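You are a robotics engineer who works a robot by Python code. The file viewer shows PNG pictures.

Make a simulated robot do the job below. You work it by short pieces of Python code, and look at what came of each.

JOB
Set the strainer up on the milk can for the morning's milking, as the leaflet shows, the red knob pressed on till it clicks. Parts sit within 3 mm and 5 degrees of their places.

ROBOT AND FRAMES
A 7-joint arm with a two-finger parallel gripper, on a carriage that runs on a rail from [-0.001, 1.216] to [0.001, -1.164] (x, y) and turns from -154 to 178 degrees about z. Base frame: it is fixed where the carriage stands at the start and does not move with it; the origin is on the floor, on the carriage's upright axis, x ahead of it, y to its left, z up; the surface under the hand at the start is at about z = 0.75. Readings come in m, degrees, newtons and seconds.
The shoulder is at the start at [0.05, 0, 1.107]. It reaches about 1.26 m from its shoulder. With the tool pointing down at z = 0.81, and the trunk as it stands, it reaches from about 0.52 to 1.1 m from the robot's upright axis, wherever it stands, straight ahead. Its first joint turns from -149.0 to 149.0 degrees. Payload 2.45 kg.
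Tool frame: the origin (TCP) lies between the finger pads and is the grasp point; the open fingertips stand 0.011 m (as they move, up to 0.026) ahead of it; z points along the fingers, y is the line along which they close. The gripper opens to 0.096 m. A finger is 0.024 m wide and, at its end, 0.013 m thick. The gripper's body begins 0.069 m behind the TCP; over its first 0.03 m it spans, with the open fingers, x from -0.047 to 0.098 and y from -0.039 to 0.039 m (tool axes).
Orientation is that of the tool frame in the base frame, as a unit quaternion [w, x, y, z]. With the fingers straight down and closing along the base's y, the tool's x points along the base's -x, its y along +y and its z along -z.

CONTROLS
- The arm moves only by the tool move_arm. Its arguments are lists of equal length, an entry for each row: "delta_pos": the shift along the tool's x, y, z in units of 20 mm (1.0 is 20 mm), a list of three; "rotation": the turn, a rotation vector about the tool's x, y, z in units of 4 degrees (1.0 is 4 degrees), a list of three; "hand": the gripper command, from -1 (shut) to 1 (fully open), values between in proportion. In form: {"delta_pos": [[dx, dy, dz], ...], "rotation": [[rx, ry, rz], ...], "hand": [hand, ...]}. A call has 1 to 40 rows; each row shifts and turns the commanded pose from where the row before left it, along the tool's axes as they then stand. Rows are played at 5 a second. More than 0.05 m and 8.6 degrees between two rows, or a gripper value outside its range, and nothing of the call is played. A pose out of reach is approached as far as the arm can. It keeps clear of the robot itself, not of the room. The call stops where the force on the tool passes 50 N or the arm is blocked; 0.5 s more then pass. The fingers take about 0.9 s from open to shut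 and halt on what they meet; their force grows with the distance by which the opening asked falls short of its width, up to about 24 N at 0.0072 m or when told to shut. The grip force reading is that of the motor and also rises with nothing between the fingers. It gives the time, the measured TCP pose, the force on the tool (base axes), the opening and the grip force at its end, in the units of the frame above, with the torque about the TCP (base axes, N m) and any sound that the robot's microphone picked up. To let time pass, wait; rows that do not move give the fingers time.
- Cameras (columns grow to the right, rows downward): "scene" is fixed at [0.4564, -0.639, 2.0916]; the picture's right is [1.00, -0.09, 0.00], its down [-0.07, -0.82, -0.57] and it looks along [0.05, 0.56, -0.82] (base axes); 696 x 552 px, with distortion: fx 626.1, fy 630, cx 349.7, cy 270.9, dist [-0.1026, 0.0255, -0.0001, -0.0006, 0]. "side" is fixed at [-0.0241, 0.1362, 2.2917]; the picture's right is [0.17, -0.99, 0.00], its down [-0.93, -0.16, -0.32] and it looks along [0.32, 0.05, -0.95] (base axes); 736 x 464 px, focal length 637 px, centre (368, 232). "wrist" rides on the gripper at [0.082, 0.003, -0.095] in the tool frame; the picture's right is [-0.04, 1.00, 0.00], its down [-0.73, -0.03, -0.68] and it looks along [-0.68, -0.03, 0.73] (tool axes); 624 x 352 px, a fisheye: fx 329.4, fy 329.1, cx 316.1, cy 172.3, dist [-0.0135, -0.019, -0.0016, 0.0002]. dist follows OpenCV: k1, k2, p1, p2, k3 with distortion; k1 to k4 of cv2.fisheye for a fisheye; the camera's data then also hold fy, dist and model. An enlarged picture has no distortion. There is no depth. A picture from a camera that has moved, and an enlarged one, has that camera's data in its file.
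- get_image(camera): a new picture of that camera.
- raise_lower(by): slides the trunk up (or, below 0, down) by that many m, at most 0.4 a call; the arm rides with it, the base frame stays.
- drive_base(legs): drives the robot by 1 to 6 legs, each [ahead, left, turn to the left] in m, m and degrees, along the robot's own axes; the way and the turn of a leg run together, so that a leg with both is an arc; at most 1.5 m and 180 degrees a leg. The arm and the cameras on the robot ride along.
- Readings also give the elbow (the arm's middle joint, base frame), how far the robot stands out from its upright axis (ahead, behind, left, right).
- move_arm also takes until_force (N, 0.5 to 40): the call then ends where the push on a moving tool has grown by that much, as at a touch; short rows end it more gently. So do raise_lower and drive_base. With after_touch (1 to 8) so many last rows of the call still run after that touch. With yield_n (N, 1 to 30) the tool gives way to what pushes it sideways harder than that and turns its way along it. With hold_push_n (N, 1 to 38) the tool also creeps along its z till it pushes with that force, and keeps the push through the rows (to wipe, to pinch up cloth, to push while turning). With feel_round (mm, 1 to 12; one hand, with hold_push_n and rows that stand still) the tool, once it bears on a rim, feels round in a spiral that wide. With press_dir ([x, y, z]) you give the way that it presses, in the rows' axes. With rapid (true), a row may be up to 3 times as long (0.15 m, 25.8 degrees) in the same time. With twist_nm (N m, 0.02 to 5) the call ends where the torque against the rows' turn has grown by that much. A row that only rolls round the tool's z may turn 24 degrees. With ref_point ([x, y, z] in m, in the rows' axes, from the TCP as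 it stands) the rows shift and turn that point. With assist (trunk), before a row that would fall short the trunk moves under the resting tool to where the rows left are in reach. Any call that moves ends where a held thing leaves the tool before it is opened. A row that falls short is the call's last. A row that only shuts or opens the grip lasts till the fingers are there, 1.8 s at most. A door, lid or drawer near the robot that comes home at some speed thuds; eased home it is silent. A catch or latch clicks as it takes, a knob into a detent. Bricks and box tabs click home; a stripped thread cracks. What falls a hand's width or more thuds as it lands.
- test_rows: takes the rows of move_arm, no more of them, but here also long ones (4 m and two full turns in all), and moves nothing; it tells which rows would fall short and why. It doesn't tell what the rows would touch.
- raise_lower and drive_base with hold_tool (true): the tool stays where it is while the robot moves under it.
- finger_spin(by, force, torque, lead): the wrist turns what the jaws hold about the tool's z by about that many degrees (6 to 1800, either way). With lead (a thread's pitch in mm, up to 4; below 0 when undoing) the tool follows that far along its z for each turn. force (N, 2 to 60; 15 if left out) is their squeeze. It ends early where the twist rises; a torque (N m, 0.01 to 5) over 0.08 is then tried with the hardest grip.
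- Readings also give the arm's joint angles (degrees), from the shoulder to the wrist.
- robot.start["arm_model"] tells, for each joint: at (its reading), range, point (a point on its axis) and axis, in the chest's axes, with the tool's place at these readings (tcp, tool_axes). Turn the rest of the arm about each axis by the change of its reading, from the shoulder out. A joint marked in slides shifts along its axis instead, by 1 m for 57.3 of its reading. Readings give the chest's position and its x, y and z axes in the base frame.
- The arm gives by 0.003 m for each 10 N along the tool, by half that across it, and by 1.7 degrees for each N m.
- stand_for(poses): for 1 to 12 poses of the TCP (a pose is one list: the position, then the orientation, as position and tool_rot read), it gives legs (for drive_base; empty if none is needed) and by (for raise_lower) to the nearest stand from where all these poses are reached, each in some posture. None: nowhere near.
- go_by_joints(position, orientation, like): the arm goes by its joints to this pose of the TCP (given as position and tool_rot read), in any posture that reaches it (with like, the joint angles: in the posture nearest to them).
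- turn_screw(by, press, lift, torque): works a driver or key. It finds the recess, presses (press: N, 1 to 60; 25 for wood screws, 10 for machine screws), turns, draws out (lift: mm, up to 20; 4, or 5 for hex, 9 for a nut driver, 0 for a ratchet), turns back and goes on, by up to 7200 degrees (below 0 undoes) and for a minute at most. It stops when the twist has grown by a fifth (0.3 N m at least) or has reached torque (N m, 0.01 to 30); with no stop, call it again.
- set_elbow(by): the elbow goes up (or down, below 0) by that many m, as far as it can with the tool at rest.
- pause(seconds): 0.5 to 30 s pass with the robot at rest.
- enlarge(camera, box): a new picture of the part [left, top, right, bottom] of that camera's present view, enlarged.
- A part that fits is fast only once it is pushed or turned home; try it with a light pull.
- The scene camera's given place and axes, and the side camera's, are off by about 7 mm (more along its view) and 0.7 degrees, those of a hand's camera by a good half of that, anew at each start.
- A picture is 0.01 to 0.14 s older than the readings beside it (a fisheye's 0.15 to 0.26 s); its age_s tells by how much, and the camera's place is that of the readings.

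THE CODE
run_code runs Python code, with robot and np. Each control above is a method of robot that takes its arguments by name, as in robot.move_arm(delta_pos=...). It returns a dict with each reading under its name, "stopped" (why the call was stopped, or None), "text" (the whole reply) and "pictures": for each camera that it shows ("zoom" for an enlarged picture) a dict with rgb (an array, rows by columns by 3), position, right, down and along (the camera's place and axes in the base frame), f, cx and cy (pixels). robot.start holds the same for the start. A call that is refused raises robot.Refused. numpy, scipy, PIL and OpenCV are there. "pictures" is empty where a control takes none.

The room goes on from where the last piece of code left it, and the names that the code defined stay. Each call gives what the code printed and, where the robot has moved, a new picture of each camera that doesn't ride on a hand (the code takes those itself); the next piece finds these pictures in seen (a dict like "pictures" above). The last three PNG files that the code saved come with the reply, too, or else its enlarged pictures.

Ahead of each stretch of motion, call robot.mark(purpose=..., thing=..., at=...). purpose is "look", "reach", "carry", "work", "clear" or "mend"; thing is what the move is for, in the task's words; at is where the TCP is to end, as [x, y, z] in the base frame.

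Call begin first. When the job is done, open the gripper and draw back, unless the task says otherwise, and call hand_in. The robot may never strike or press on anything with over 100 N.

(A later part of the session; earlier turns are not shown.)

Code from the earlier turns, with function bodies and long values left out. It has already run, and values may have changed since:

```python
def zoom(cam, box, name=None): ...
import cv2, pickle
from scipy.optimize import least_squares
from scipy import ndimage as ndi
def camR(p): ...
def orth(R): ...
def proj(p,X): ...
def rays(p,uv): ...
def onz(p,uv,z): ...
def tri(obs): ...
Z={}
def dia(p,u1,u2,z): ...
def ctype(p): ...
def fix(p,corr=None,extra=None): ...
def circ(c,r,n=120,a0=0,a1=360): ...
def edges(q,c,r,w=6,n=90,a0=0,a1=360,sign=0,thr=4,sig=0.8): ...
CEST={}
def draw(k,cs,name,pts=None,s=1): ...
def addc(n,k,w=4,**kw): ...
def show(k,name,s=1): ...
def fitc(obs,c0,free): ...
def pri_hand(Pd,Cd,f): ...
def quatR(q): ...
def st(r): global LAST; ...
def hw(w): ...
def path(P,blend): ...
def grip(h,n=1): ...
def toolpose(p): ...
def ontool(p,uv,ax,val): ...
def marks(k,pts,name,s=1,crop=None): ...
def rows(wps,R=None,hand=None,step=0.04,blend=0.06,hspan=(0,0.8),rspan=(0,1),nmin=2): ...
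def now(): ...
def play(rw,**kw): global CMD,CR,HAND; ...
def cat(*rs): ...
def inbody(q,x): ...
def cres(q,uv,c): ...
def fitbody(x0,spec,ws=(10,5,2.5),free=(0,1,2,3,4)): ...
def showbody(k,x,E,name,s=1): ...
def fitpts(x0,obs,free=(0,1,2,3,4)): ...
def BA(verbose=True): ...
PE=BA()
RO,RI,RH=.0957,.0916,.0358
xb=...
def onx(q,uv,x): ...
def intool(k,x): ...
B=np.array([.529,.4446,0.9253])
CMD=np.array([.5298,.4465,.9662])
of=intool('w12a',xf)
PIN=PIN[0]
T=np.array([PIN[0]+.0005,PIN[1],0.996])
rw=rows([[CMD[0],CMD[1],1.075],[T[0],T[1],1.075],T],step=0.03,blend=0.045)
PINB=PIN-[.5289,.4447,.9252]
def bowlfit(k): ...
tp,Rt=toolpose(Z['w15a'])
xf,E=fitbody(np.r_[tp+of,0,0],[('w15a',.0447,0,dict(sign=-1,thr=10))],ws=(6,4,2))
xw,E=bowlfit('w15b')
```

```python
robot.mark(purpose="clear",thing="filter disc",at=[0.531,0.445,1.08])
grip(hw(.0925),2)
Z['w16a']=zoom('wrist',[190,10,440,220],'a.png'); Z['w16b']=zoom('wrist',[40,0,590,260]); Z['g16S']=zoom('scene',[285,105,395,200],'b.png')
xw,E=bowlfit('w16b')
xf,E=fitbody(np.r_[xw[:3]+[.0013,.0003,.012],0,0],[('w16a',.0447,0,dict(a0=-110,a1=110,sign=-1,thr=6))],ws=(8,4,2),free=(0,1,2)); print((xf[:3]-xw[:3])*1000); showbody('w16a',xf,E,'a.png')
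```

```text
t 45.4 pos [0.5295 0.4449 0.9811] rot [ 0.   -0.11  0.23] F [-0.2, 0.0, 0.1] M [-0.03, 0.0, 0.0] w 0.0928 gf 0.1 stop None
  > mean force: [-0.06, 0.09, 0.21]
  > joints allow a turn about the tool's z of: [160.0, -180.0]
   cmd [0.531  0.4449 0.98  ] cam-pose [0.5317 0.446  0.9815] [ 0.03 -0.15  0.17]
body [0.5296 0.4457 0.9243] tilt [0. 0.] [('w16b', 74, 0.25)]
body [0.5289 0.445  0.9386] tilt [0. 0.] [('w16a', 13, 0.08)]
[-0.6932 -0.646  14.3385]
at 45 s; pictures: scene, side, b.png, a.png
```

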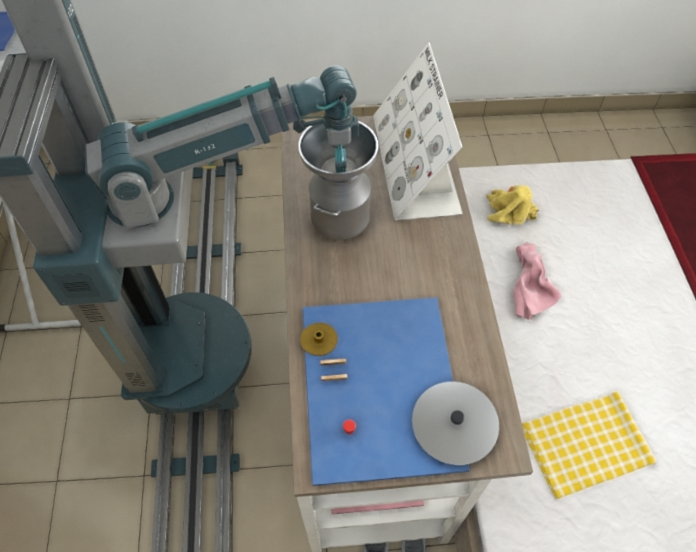

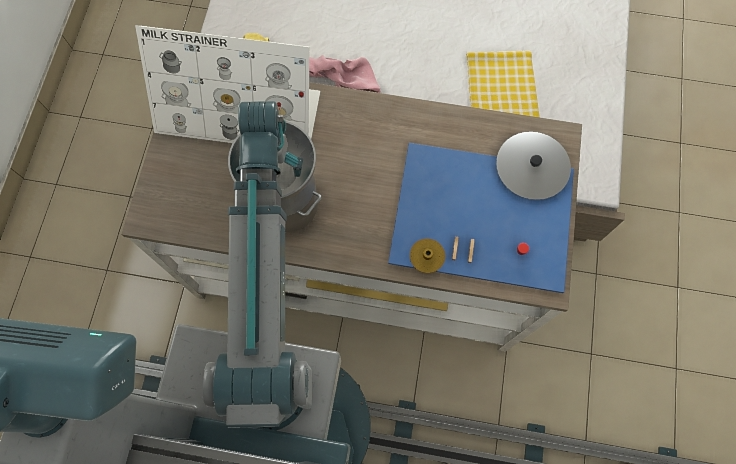

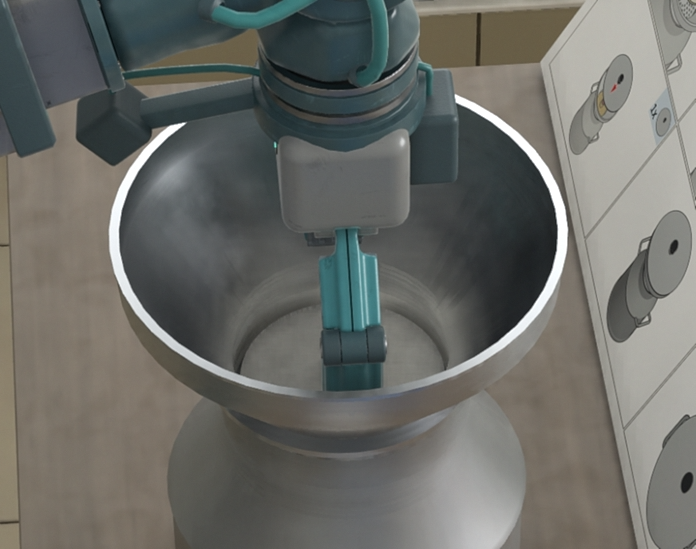

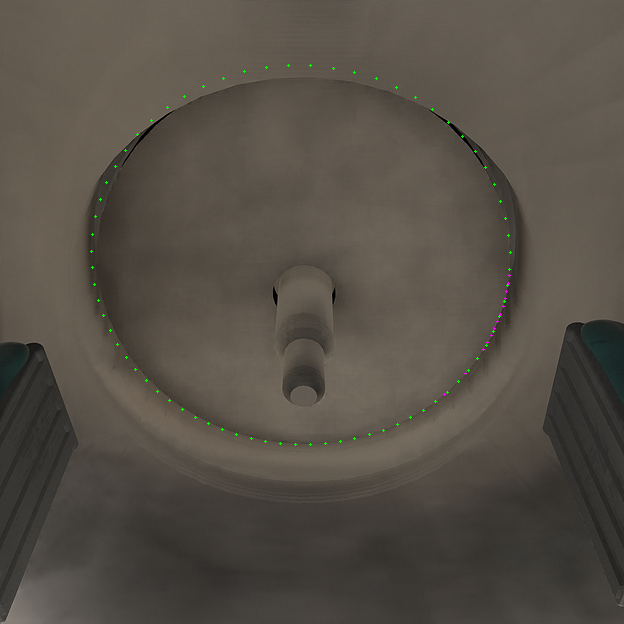

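```python
bc=CEST['brass']
robot.mark(purpose="reach",thing="brass disc",at=[float(bc[0]),float(bc[1]),0.793])
rw=rows([[CMD[0],CMD[1],1.085],[.515,.27,1.085],[bc[0],bc[1],.89],[bc[0],bc[1],.823]],hand=hw(.042),step=0.04,blend=0.05,hspan=(0.15,0.7))
print(robot.test_rows(**rw)['text'],len(rw['hand']))
r=play(rw)
Z['w17a']=zoom('wrist',[170,20,460,270]);Z['g17S']=zoom('scene',[285,105,395,200],'b.png');Z['g17D']=zoom('side',[220,115,330,205],'c.png')
xr,E=fitbody(np.r_[bc[:3],0,0],[('w17a',.0447,0,dict(a0=60,a1=300))],ws=(10,5,2),free=(0,1,2)); ob=intool('w17a',xr); showbody('w17a',xr,E,'a.png')
xf,E=fitbody(np.r_[PIN[0],PIN[1],.9373,0,0],[('g17D',.0447,0,dict(a0=-110,a1=140,sign=-1,thr=4)),('g17S',.0447,0,dict(a0=20,a1=160,sign=-1,thr=4))],ws=(5,3,2)); showbody('g17D',xf,E,'c.png')
```

```text
every row is in reach 18
t 49.6 pos [0.4512 0.0676 0.8244] rot [-0.23  0.23  0.34] F [-0.3, -0.2, 0.0] M [-0.01, 0.02, 0.0] w 0.0431 gf 0.0 stop None
  > joints allow a turn about the tool's z of: [200.0, -130.0]
   cmd [0.4511 0.0671 0.823 ] cam-pose [0.4506 0.0679 0.8251] [-0.19  0.19  0.36]
body [0.4505 0.0679 0.7601] tilt [0. 0.] [('w17a', 79, 0.03)]
  rel. to tool (base-like axes) mm [  0.14   0.19 -64.99] normal deg [-0.19 -0.19]
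body [0.5297 0.4448 0.9378] tilt [-0.77  0.36] [('g17D', 77, 0.24), ('g17S', 90, 0.01)]
at 50 s; pictures: scene, side, b.png, a.png, c.png
```

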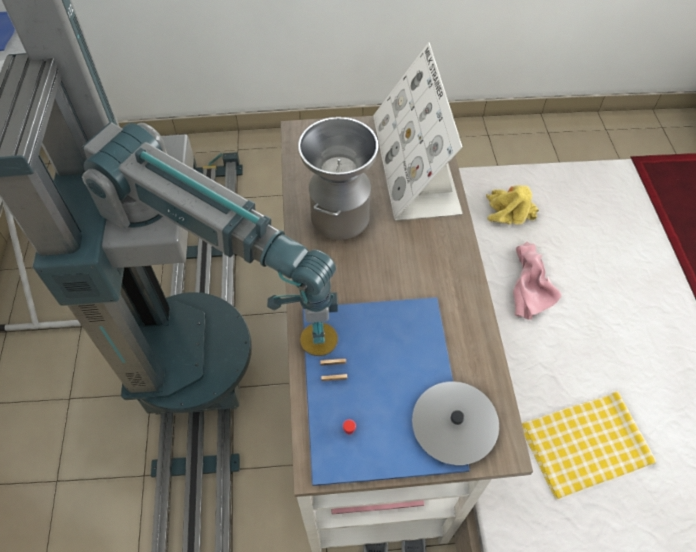

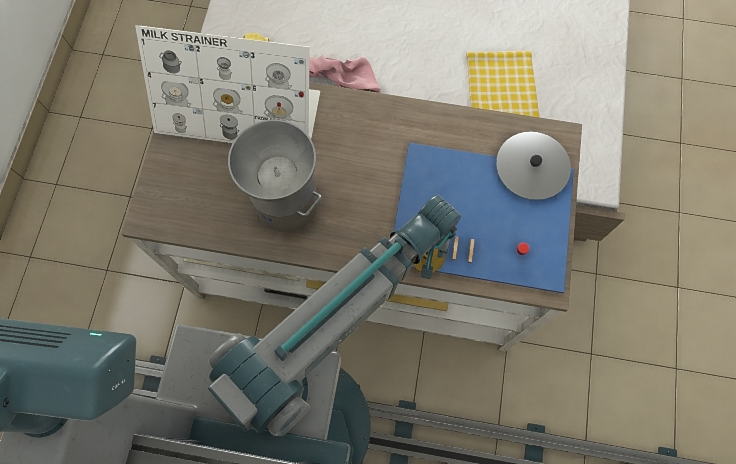

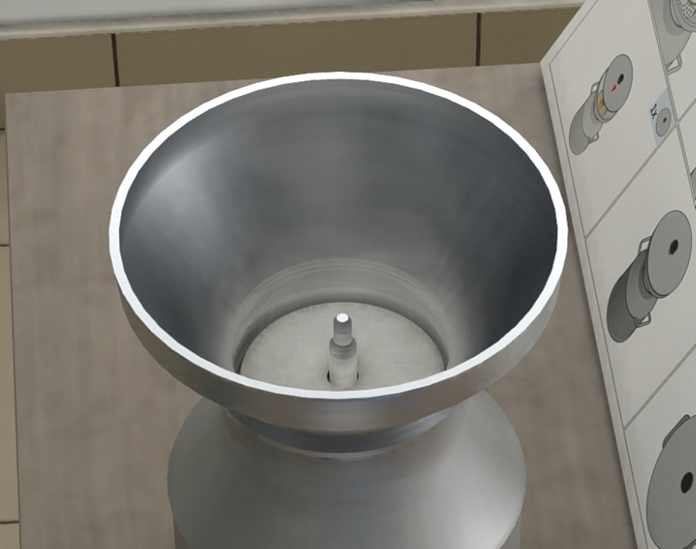

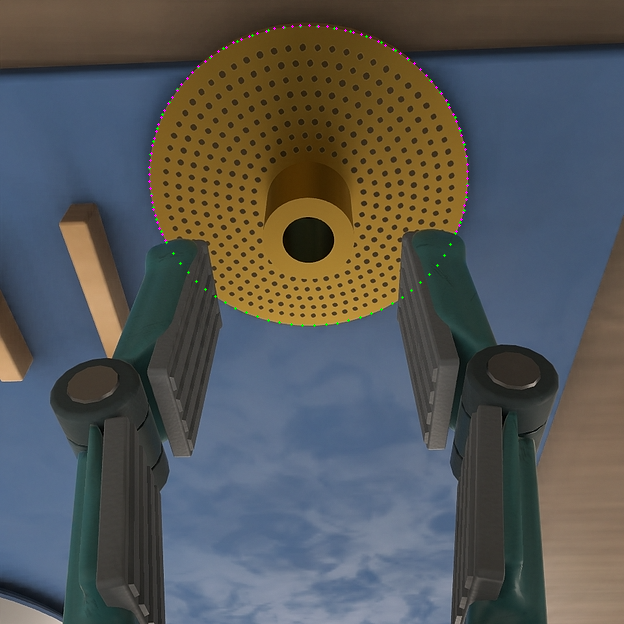

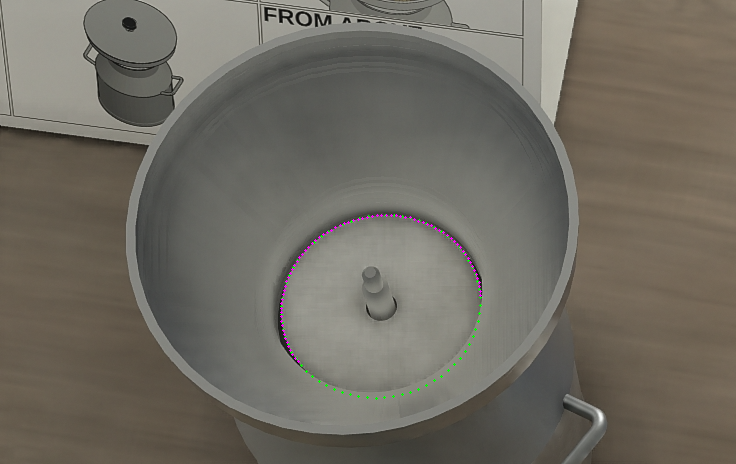

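```python
play(rows([CMD+[.0002,.0003,-.0325]],step=0.015,hand=hw(.036)))
grip(-1)
Z['w18a']=zoom('wrist',[170,20,460,270]); tp,Rt=toolpose(Z['w18a'])
xr,E=fitbody(np.r_[tp+[0,0,-.032],0,0],[('w18a',.0447,0,dict(a0=60,a1=300))],ws=(10,5,2),free=(0,1,2)); ob=intool('w18a',xr); showbody('w18a',xr,E,'a.png')
```

```text
t 51.1 pos [0.4495 0.0659 0.7913] rot [-0.23  0.23  0.34] F [-0.6, -0.7, -0.2] M [0.04, 0.01, -0.02] w 0.0369 gf 0.1 stop None
  > joints allow a turn about the tool's z of: [200.0, -130.0]
   cmd [0.4513 0.0674 0.7905] cam-pose [0.451  0.0681 0.7913] [-0.18  0.21  0.21]
t 51.9 pos [0.4495 0.0659 0.7911] rot [-0.23  0.23  0.34] F [-0.4, 0.2, 0.4] M [0.02, 0.03, 0.05] w 0.0229 gf 24.1 stop None
  > mean force: [-0.22, 0.11, -0.18]
  > joints allow a turn about the tool's z of: [200.0, -130.0]
   cmd [0.4513 0.0674 0.7905] cam-pose [0.451  0.0681 0.7912] [-0.17  0.21  0.22]
body [0.4507 0.068  0.7607] tilt [0. 0.] [('w18a', 88, 0.04)]
  rel. to tool (base-like axes) mm [ -0.13   0.01 -30.53] normal deg [-0.21 -0.17]
at 52 s; pictures: scene, side, a.png
```

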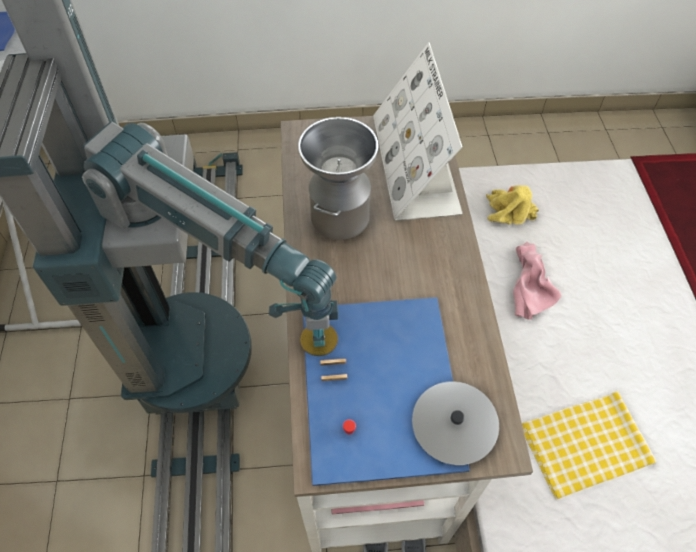

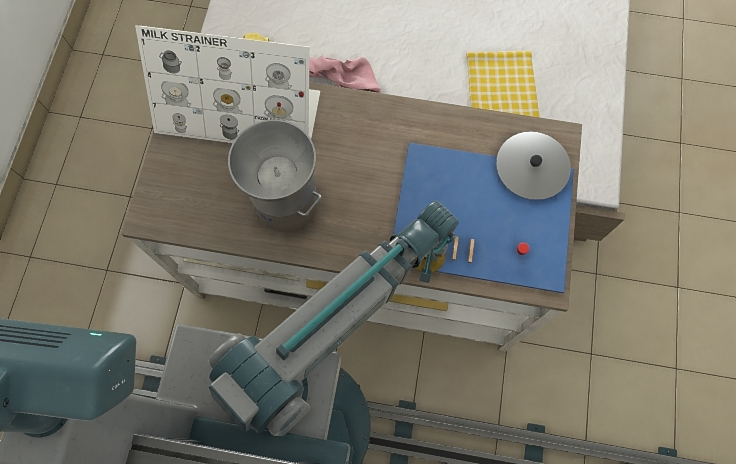

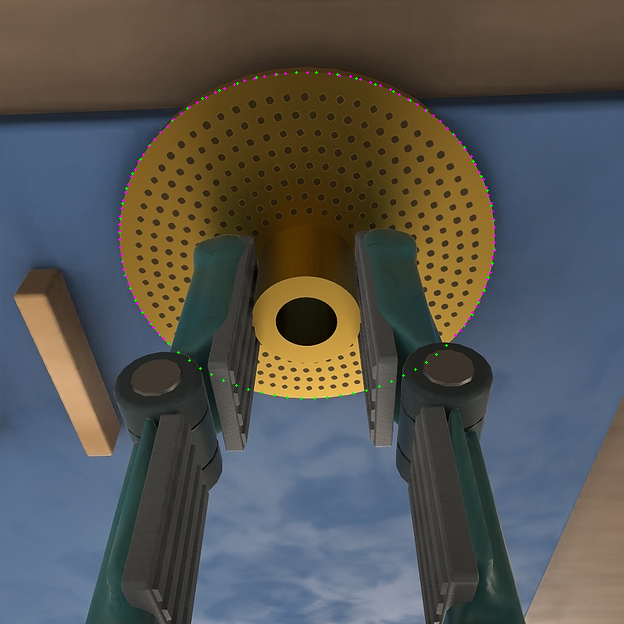

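```python
PIN=tri([(fix(Z['g17S']),(342.5,317.5)),(fix(Z['g17D']),(369.5,272))]); print(PIN); PIN=PIN[0]; PINB=PIN-[.5289,.4447,.9252]
T=np.array([PIN[0]+.0003,PIN[1],1.012])
robot.mark(purpose="carry",thing="brass disc",at=[0.5303,0.445,0.971])
rw=rows([[CMD[0],CMD[1],.90],[.515,.26,1.10],[T[0],T[1],1.10],T],step=0.035,blend=0.06)
print(robot.test_rows(**rw)['text'],len(rw['hand']))
r=play(rw)
def chk_brass(g):
    Z[g+'a']=zoom('wrist',[170,20,460,270]); Z[g+'b']=zoom('wrist',[40,0,590,260]); tp,Rt=toolpose(Z[g+'a'])
    xr,E=fitbody(np.r_[tp+ob,0,0],[(g+'a',.0447,0,dict(a0=60,a1=300))],ws=(6,4,2),free=(0,1,2)); intool(g+'a',xr); showbody(g+'a',xr,E,'a.png')
    xw,E=bowlfit(g+'b'); d=xr[:3]-xw[:3]-PINB; print('brass top - pin top',d*1000); return d
d=chk_brass('w19')
```

```text
(array([0.5302, 0.4449, 0.973 ]), [5.224771156745974e-05, 5.2247711567514285e-05])
every row is in reach 21
t 56.8 pos [0.5311 0.4469 1.0129] rot [0.   0.23 0.23] F [0.1, -0.6, -1.1] M [-0.02, -0.01, 0.0] w 0.0229 gf 23.7 stop None
  > joints allow a turn about the tool's z of: [160.0, -180.0]
   cmd [0.5305 0.4449 1.012 ] cam-pose [0.5316 0.4474 1.0128] [-0.03  0.05  0.22]
body [0.5315 0.4474 0.9823] tilt [0. 0.] [('w19a', 90, 0.24)]
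  rel. to tool (base-like axes) mm [ -0.1    0.05 -30.57] normal deg [-0.05 -0.03]
body [0.5299 0.4456 0.9231] tilt [0. 0.] [('w19b', 85, 0.22)]
brass top - pin top [ 0.3014  1.6566 11.3247]
at 57 s; pictures: scene, side, a.png
```

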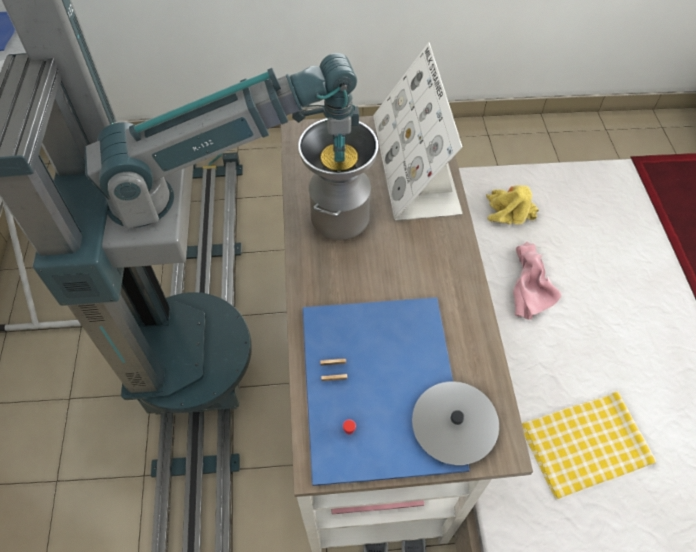

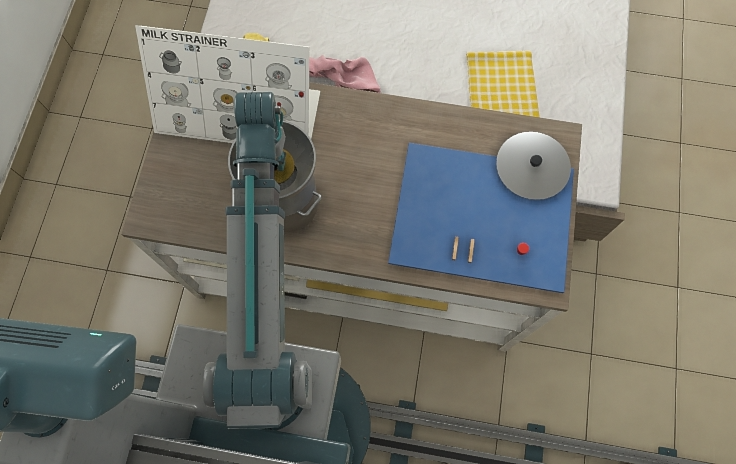

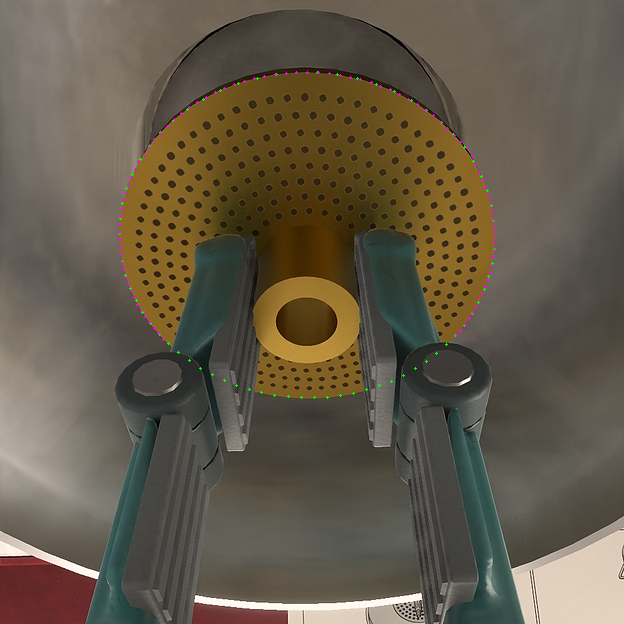

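```python
c0=CMD.copy()
r=play(rows([c0+[-.0003,-.0016,-.006],c0+[-.0003,-.0016,-.018]],step=0.005,blend=0.003),until_force=4)
d=chk_brass('w20')
```

```text
t 58.4 pos [0.5292 0.4447 0.9948] rot [0.   0.23 0.34] F [-0.1, 0.5, -0.3] M [0.01, 0.0, -0.03] w 0.0229 gf 24.2 stop None
  > joints allow a turn about the tool's z of: [160.0, -180.0]
   cmd [0.5302 0.4433 0.994 ] cam-pose [0.532  0.445  0.9948] [-0.01  0.17  0.25]
body [0.5319 0.4451 0.9642] tilt [0. 0.] [('w20a', 90, 0.13)]
  rel. to tool (base-like axes) mm [ -0.07   0.05 -30.59] normal deg [-0.17 -0.01]
body [0.5311 0.4459 0.9227] tilt [0. 0.] [('w20b', 89, 0.25)]
brass top - pin top [-0.5842 -1.0131 -6.3342]
at 58 s; pictures: scene, side, a.png
```

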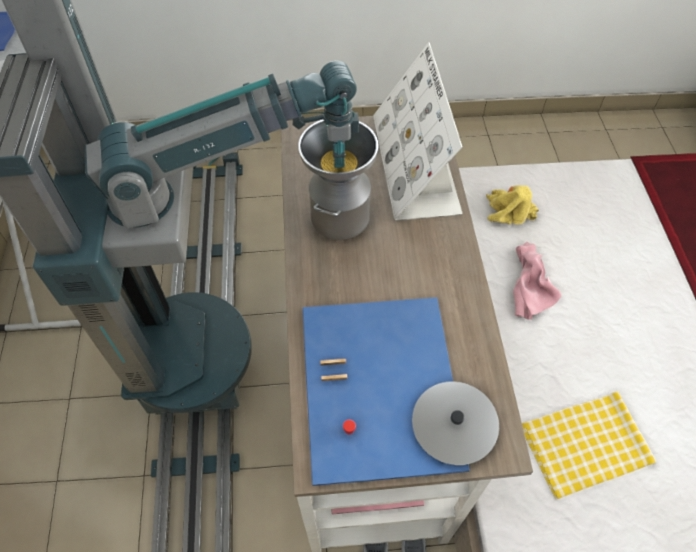

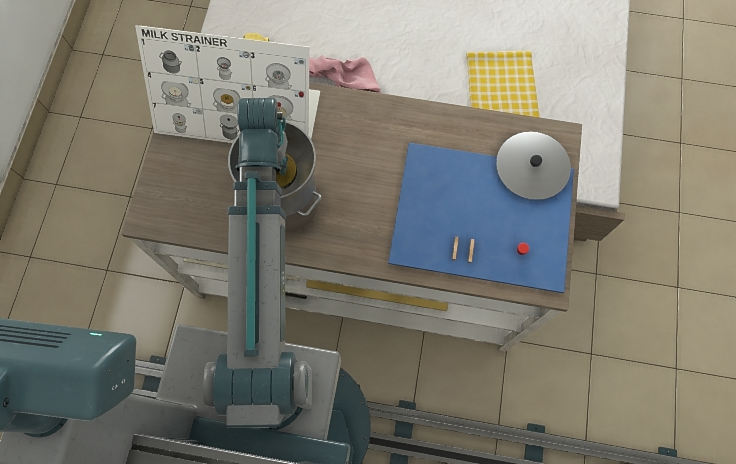

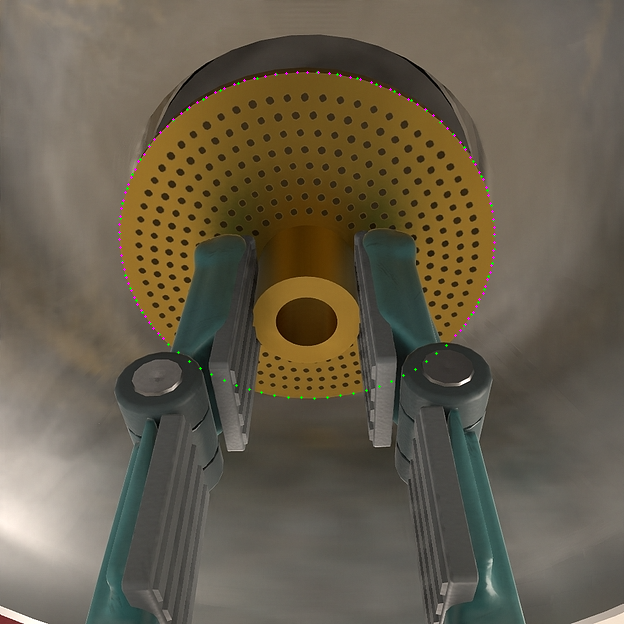

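```python
c0=CMD.copy()
r=play(rows([c0+[.0005,.0004,-.004],c0+[.0005,.0004,-.029]],step=0.004,blend=0.002),until_force=4)
cxy=c0+[.0005,.0004,0]
d=chk_brass('w21')
Z['g21S']=zoom('scene',[285,105,395,200],'b.png')
```

```text
t 61.0 pos [0.5303 0.4449 0.9704] rot [-0.11  0.23  0.34] F [1.2, 0.2, 0.7] M [-0.02, 0.02, 0.05] w 0.0229 gf 23.9 stop stopped in row 10: the force on the tool changed by as much as was asked; the commanded pose now lies on the row's line, as far along as the tool got
  > joints allow a turn about the tool's z of: [160.0, -180.0]
  > stopped in row 10: the force on the tool changed by as much as was asked; the commanded pose now lies on the row's line, as far along as the tool got
   cmd [0.5307 0.4437 0.965 ] cam-pose [0.5306 0.4448 0.9699] [-0.09  0.14  0.35]
body [0.5304 0.4447 0.9394] tilt [0. 0.] [('w21a', 70, 0.1)]
  rel. to tool (base-like axes) mm [ -0.1    0.03 -30.53] normal deg [-0.14 -0.09]
body [0.5297 0.4457 0.9237] tilt [0. 0.] [('w21b', 47, 0.22)]
brass top - pin top [ -0.618   -1.0995 -32.0808]
at 61 s; pictures: scene, side, a.png, b.png
```

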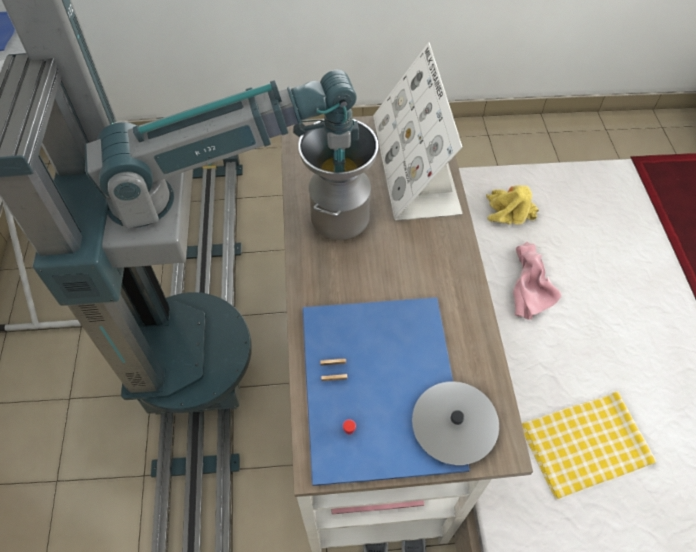

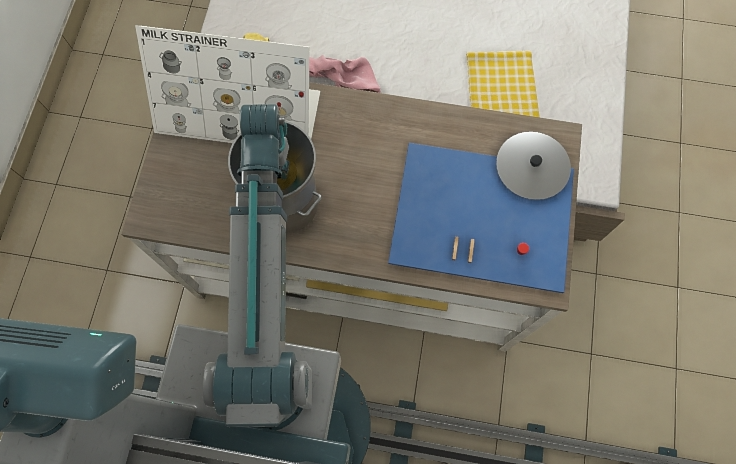

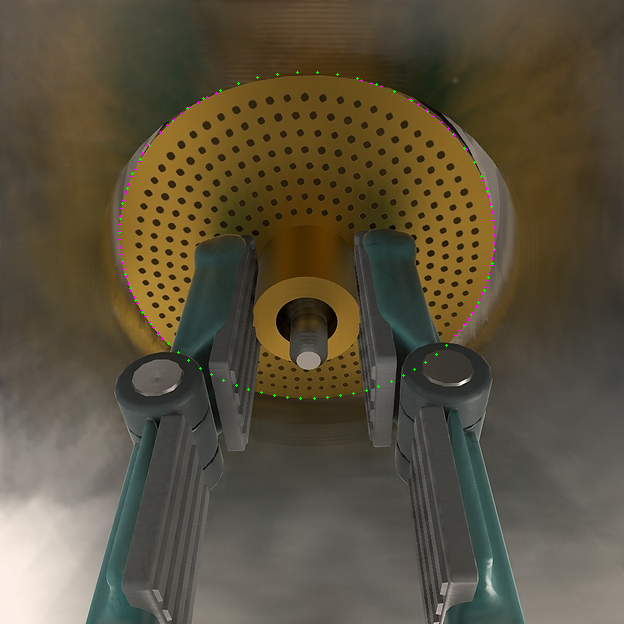

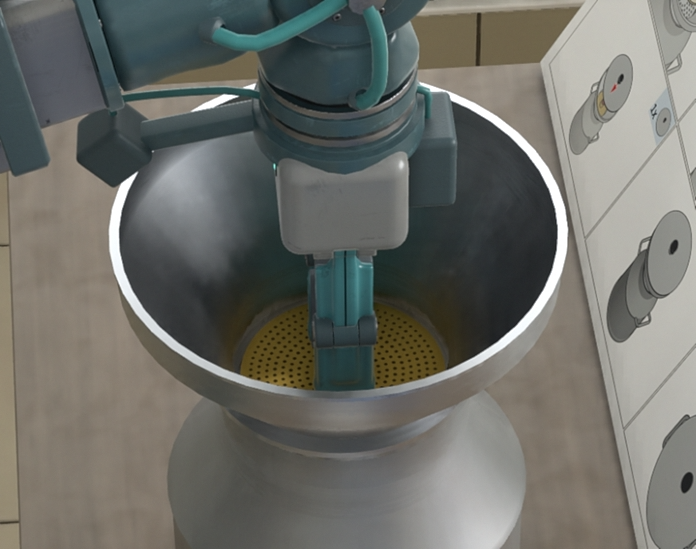

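```python
CMD=np.array([cxy[0],cxy[1],.9695])
robot.mark(purpose="clear",thing="brass disc",at=[0.531,0.444,1.09])
grip(hw(.038))
K=PE['knob']
robot.mark(purpose="reach",thing="red knob",at=[float(K[0]),float(K[1]),0.793])
rw=rows([[CMD[0],CMD[1],1.10],[.525,.27,1.10],[K[0],K[1],.89],[K[0],K[1],.823]],hand=hw(.045),step=0.042,blend=0.06,hspan=(0.15,0.7))
print(robot.test_rows(**rw)['text'],len(rw['hand']))
r=play(rw)
Z['w22a']=zoom('wrist',[240,50,390,200],'a.png');Z['g22S']=zoom('scene',[300,115,380,190],'b.png');Z['g22D']=zoom('side',[220,115,330,205],'c.png')
```

```text
t 61.7 pos [0.5303 0.4449 0.9704] rot [-0.11  0.23  0.34] F [0.8, -0.2, 0.0] M [0.03, 0.01, 0.01] w 0.0384 gf 0.0 stop None
  > mean force: [-0.39, 0.09, 0.05]
  > joints allow a turn about the tool's z of: [160.0, -180.0]
   cmd [0.5307 0.4437 0.9695] cam-pose [0.5306 0.4448 0.9699] [-0.09  0.15  0.35]
every row is in reach 22
t 66.7 pos [ 0.5042 -0.1607  0.8229] rot [ 0.23  0.23 -0.23] F [0.9, -0.6, -0.1] M [-0.01, -0.02, -0.01] w 0.0441 gf 0.0 stop None
  > joints allow a turn about the tool's z of: [220.0, -120.0]
   cmd [ 0.5048 -0.1632  0.823 ] cam-pose [ 0.5065 -0.1615  0.8243] [ 0.18  0.21 -0.32]
at 67 s; pictures: scene, side, a.png, b.png, c.png
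```

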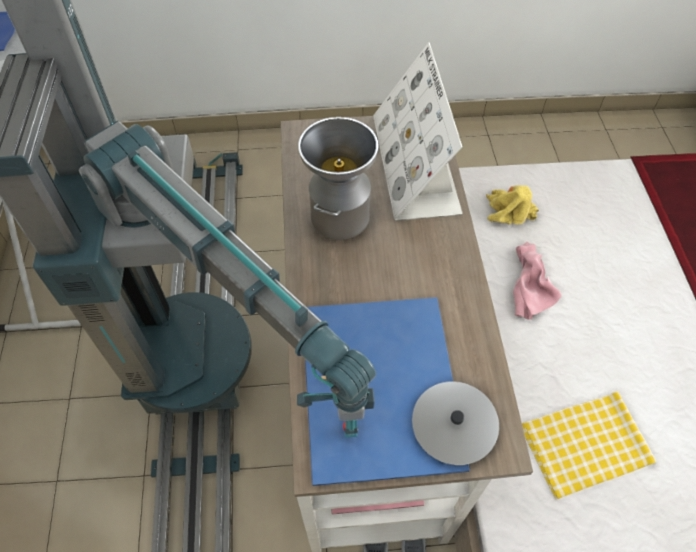

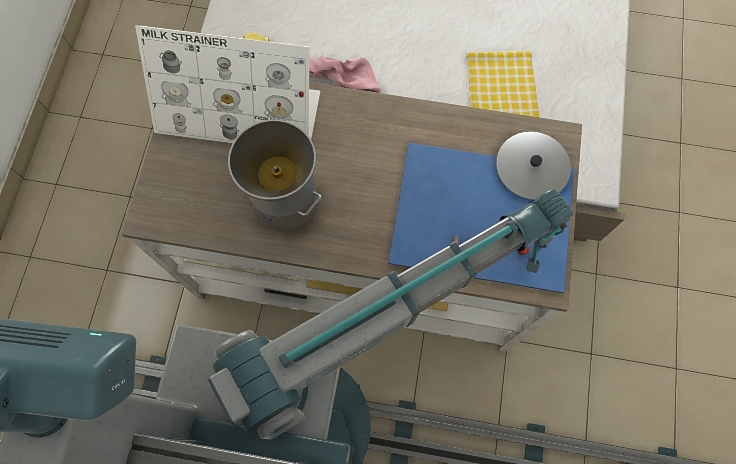

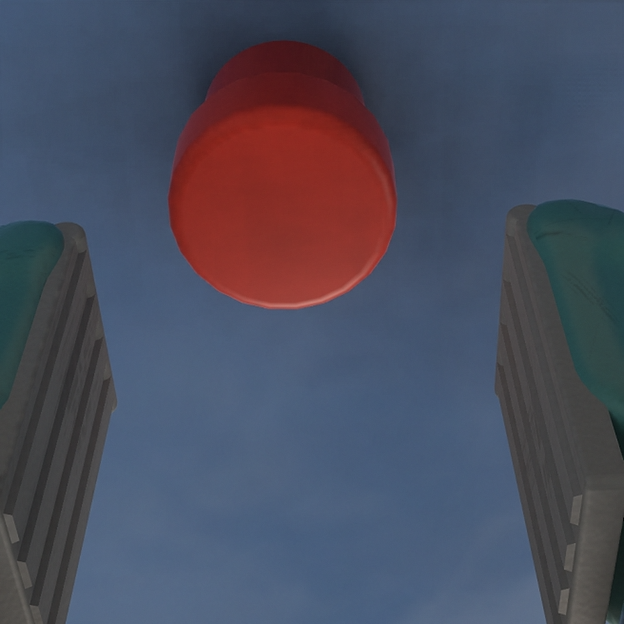

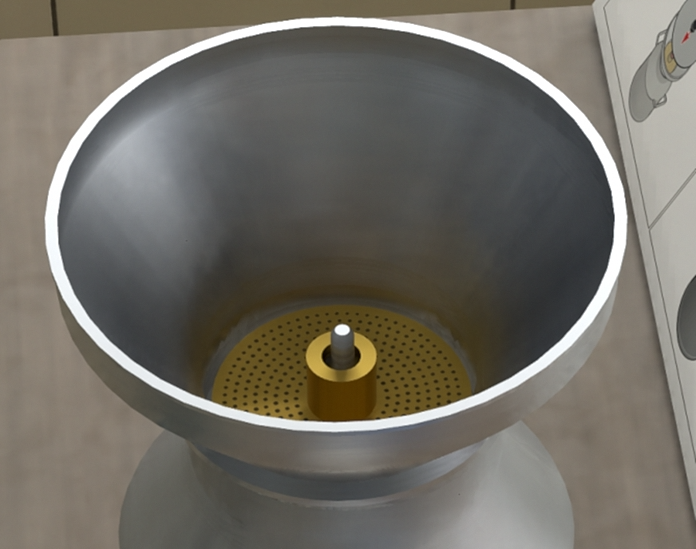

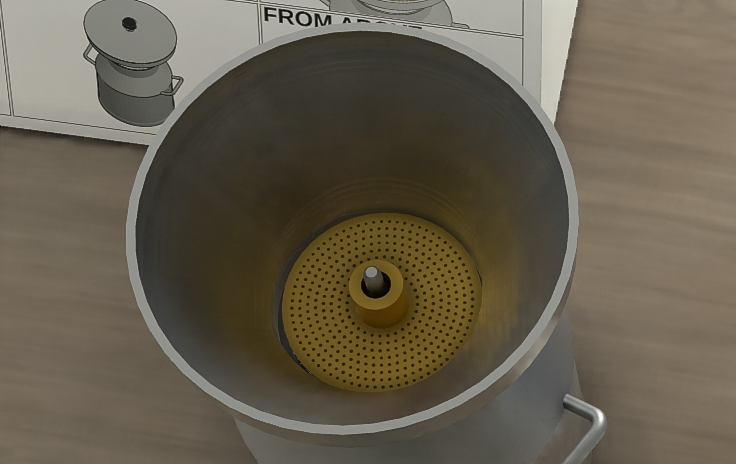

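```python
def redcontour(p,box=None):
    im=p['rgb'].astype(float); s=(im[...,0]-im[...,1])/(im[...,0]+im[...,1]+20); m=s>0.2
    lab,n=ndi.label(m); m=lab==(np.argmax(ndi.sum(m,lab,range(1,n+1)))+1); m=ndi.binary_fill_holes(m)
    c=max(cv2.findContours(m.astype('uint8'),cv2.RETR_EXTERNAL,cv2.CHAIN_APPROX_NONE)[0],key=len)[:,0].astype(float)
    cs=ndi.gaussian_filter1d(c,3,axis=0,mode='wrap'); T=np.roll(cs,-1,0)-np.roll(cs,1,0); N=np.c_[T[:,1],-T[:,0]]; N/=np.linalg.norm(N,axis=1)[:,None]+1e-9
    if (N*(cs-cs.mean(0))).sum()<0: N=-N
    d=ndi.gaussian_filter(im[...,0]-im[...,1],0.7); ss=np.arange(-4,4.01,.25); out=[]
    for p0,n0 in list(zip(cs,N))[::max(1,len(cs)//100)]:
        pts=p0+ss[:,None]*n0; v=ndi.map_coordinates(d,[pts[:,1],pts[:,0]],order=1); h=(v[:3].mean()+v[-3:].mean())/2; i=np.argmax(v<h)
        if i>0: out.append(pts[i-1]+(pts[i]-pts[i-1])*(v[i-1]-h)/(v[i-1]-v[i]))
    return np.array(out)
def sdfk(P,sh):
    rs,rc,h1,H,f=sh; r=np.hypot(P[...,0],P[...,1]); z=P[...,2]
    def cyl(R,z0,z1,f):
        a=r-(R-f); b_=abs(z-(z0+z1)/2)-((z1-z0)/2-f); return np.hypot(np.maximum(a,0),np.maximum(b_,0))+np.minimum(np.maximum(a,b_),0)-f
    return np.minimum(cyl(rs,0,h1+.003,.0001),cyl(rc,h1,H,f))
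def silres(q,uv,x,sh):
    d=rays(q,uv); o=q['position']-x; t0=-(d@(o-[0,0,.012])); t=t0[:,None]+np.linspace(-.025,.025,401)
    return sdfk(o+d[:,None,:]*t[...,None],sh).min(1)*1000
C={k:redcontour(Z[k]) for k in ('perfS','perfD','w22a')}
def rs(y): return np.r_[silres(fix(Z['perfS']),C['perfS'],y[:3],y[6:]),silres(fix(Z['perfD']),C['perfD'],y[:3],y[6:]),2*silres(fix(Z['w22a']),C['w22a'],y[3:6],y[6:])]
s=least_squares(rs,np.r_[K[:2],.758,K[:2],.758,.011,.0135,.014,.024,.0015],x_scale=.001,loss='soft_l1',f_scale=.1); print(s.x*1000,np.median(abs(s.fun)))
SH=s.x[6:]*0.995
def fitknob(obs,x0,free=(0,1,2)):
    x=np.array(x0,float); free=list(free)
    def rs(y):
        xx=x.copy(); xx[free]=y; return np.concatenate([silres(fix(Z[k]),uv,xx,SH) for k,uv in obs])
    for fs in (.5,.1):
        s=least_squares(rs,x[free],x_scale=.001,loss='cauchy',f_scale=fs); x[free]=s.x
    print('knob bottom',x,np.median(abs(s.fun)).round(3),(abs(s.fun)<.15).sum()); return x
xk=fitknob([('w22a',C['w22a'])],s.x[3:6]); ok=intool('w22a',np.r_[xk,0,0])
PIN=tri([(fix(Z['g22S']),(342,329)),(fix(Z['g22D']),(371,272))]); print(PIN); PIN=PIN[0]
HUB=tri([(fix(Z['g22S']),(341.5,356)),(fix(Z['g22D']),(376,284))]); print(HUB); HUB=HUB[0]
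xb,E=fitbody(xb,[('g22S',RI,.1,dict(sign=1)),('g22S',RO,.1,dict(sign=-1)),('g22D',RI,.1,dict(sign=1))],ws=(3,2),free=(0,1,2)); PINB=PIN-xb[:3]; print(PINB)
```

```text
[ 504.7478 -163.3506  758.6922  504.4661 -163.5314  756.205    10.9192
   13.8317   14.3227   26.3052    2.1527] 0.05433742358195055
knob bottom [ 0.5041 -0.1635  0.757 ] 0.025 102
  rel. to tool (base-like axes) mm [ -2.21  -2.26 -67.28] normal deg [-0.21  0.18]
(array([0.5304, 0.4443, 0.9732]), [0.00020201423031675767, 0.00020201423031675805])
(array([0.5301, 0.4436, 0.961 ]), [8.769453367132022e-05, 8.76945336712215e-05])
body [0.529  0.4446 0.9252] tilt [-0.1   0.08] [('g22S', 90, 0.25), ('g22S', 90, 0.25), ('g22D', 90, 0.24)]
[ 0.0014 -0.0004  0.048 ]
at 67 s; pictures: none, as the robot has not moved
```

```python
play(rows([CMD+[-.0016,-.0015,-.0315]],step=0.015,hand=hw(.040)))
grip(-1)
Z['w23a']=zoom('wrist',[240,60,390,210],'a.png'); tp,Rt=toolpose(Z['w23a'])
c=redcontour(Z['w23a']); xk=fitknob([('w23a',c)],tp+[0,0,-.035]); ok=intool('w23a',np.r_[xk,0,0])
```

```text
t 68.2 pos [ 0.5039 -0.163   0.791 ] rot [ 0.23  0.23 -0.23] F [-0.9, -0.4, 0.5] M [-0.01, 0.0, 0.02] w 0.0399 gf 0.0 stop None
  > joints allow a turn about the tool's z of: [220.0, -120.0]
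   cmd [ 0.5032 -0.1647  0.7915] cam-pose [ 0.5049 -0.1631  0.7912] [ 0.18  0.15 -0.07]
t 69.0 pos [ 0.504  -0.1631  0.7909] rot [ 0.23  0.23 -0.23] F [0.4, -1.0, -0.2] M [0.02, 0.04, -0.02] w 0.0276 gf 24.2 stop None
  > mean force: [-0.2, -0.12, 0.11]
  > joints allow a turn about the tool's z of: [220.0, -120.0]
   cmd [ 0.5032 -0.1647  0.7915] cam-pose [ 0.505  -0.1632  0.791 ] [ 0.18  0.15 -0.07]
knob bottom [ 0.5049 -0.1631  0.758 ] 0.171 46
  rel. to tool (base-like axes) mm [ -0.07   0.05 -32.93] normal deg [-0.15  0.18]
at 69 s; pictures: scene, side, a.png
```

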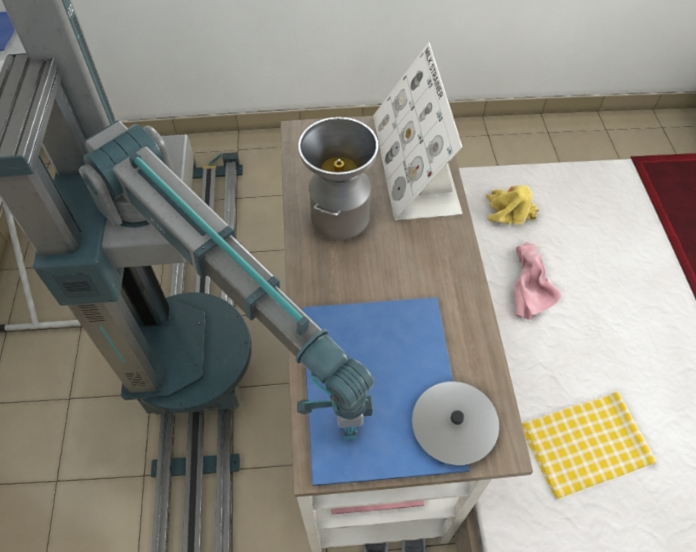

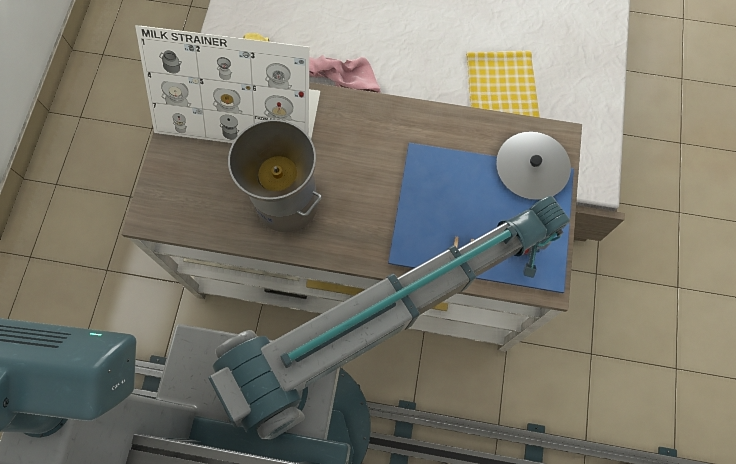

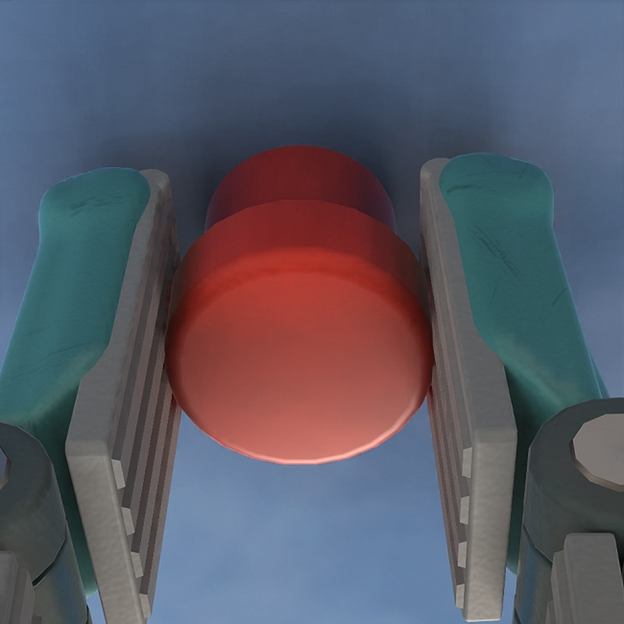

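```python
T=np.array([PIN[0]+.0003,PIN[1]-.0006,1.012])
robot.mark(purpose="carry",thing="red knob",at=[0.5305,0.444,1.005])
rw=rows([[CMD[0],CMD[1],.89],[.525,.27,1.10],[T[0],T[1],1.10],T],step=0.038,blend=0.06)
print(robot.test_rows(**rw)['text'],len(rw['hand']))
r=play(rw)
Z['w24a']=zoom('wrist',[240,60,390,210],'a.png');Z['w24b']=zoom('wrist',[40,0,590,260]);Z['w24c']=zoom('wrist',[210,0,420,200],'b.png');Z['g24S']=zoom('scene',[315,135,365,180],'c.png')
```

```text
every row is in reach 24
t 74.4 pos [0.5308 0.4451 1.0109] rot [ 0.23  0.23 -0.23] F [-0.8, 0.3, 0.0] M [0.0, 0.01, -0.03] w 0.0276 gf 23.5 stop None
  > joints allow a turn about the tool's z of: [160.0, -180.0]
   cmd [0.5307 0.4437 1.012 ] cam-pose [0.5319 0.4455 1.0112] [ 0.2   0.14 -0.26]
at 74 s; pictures: scene, side, a.png, b.png, c.png
```

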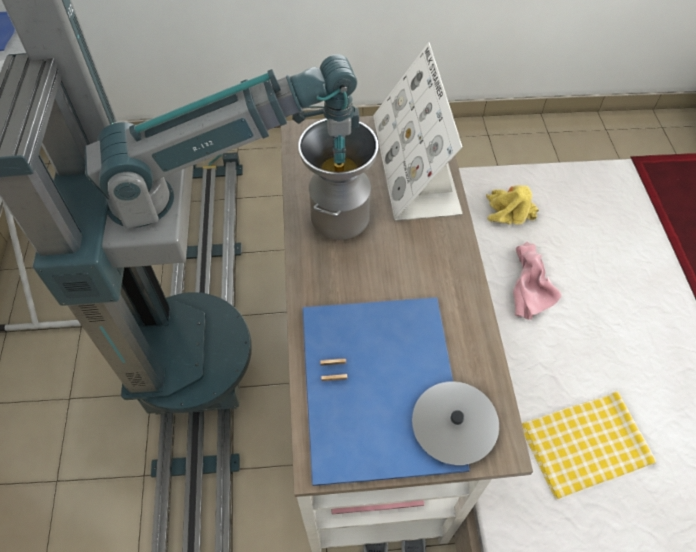

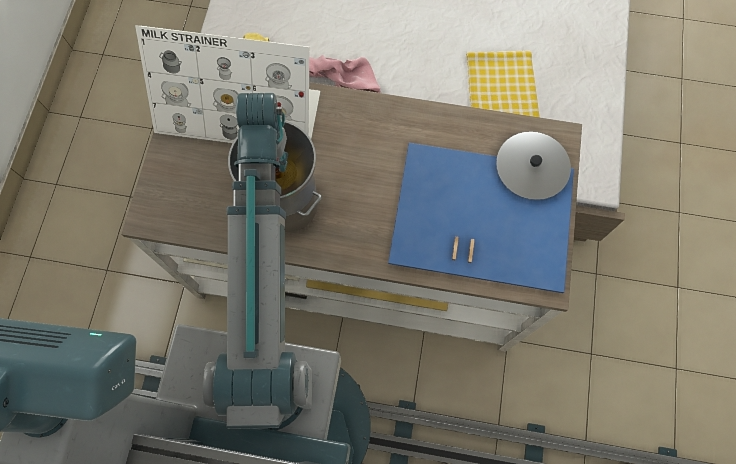

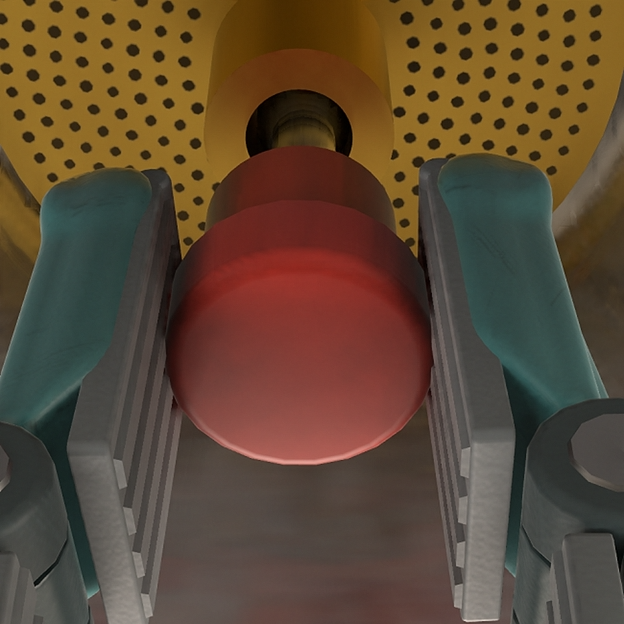

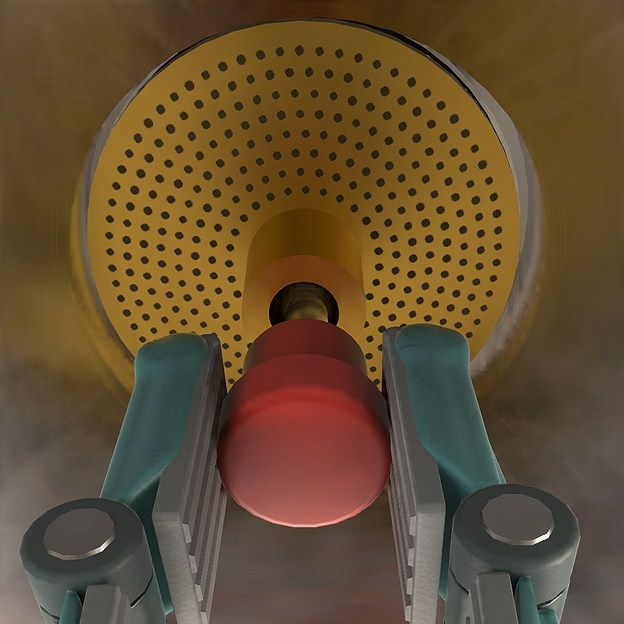

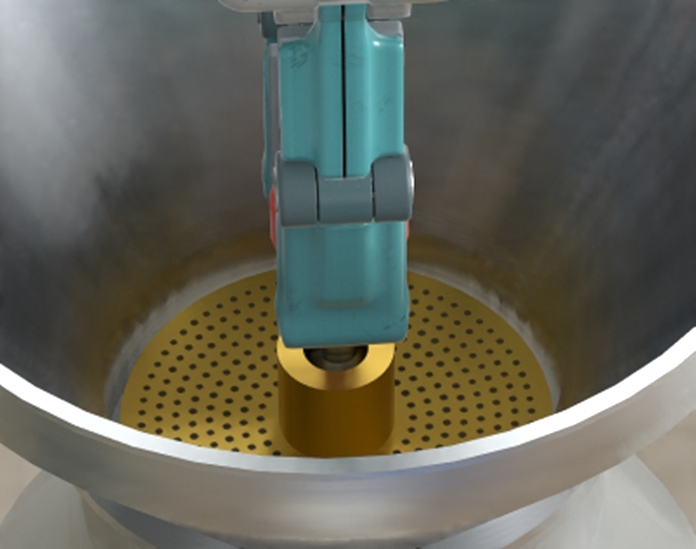

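```python
tp,Rt=toolpose(Z['w24a'])
KP=np.array([(300,145.5),(298,464),(166.5,350),(434,343),(240,164),(358,162),(200,424),(400,419)],float)
xk=fitknob([('w24a',KP)],tp+ok); ok=intool('w24a',np.r_[xk,0,0])
xr,E=fitbody(np.r_[HUB[0],HUB[1],.9395,0,0],[('w24c',.0447,0,dict(a0=60,a1=300))],ws=(8,4,2),free=(0,1,2)); showbody('w24c',xr,E,'a.png')
xw,E=bowlfit('w24b')
print('knob-pin by bowl',(xk-xw[:3]-PINB)*1000)
print('knob-pin by brass',(xk-xr[:3]-(PIN-HUB)-[0,0,.0205])*1000)
print('pin y seen',onx(fix(Z['w24a']),(305,140),xr[0]))
def ony(q,uv,y):
    d=rays(q,uv)[0]; return q['position']+d*(y-q['position'][1])/d[1]
print('scene knob',ony(fix(Z['g24S']),((270.5+411)/2,222),PIN[1]),'hub',ony(fix(Z['g24S']),(336,347),HUB[1]),PIN)
```

```text
knob bottom [0.5326 0.4457 0.9769] 0.033 6
  rel. to tool (base-like axes) mm [  0.73   0.07 -34.29] normal deg [-0.14  0.2 ]
body [0.5299 0.4447 0.9413] tilt [0. 0.] [('w24c', 52, 0.57)]
body [0.53   0.4464 0.9224] tilt [0. 0.] [('w24b', 89, 0.24)]
knob-pin by bowl [ 1.1427 -0.2598  6.4937]
knob-pin by brass [2.4278 0.4193 2.8503]
pin y seen [0.5299 0.4463 0.9612]
scene knob [0.5315 0.4443 0.9962] hub [0.53   0.4436 0.9613] [0.5304 0.4443 0.9732]
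at 74 s; pictures: a.png
```

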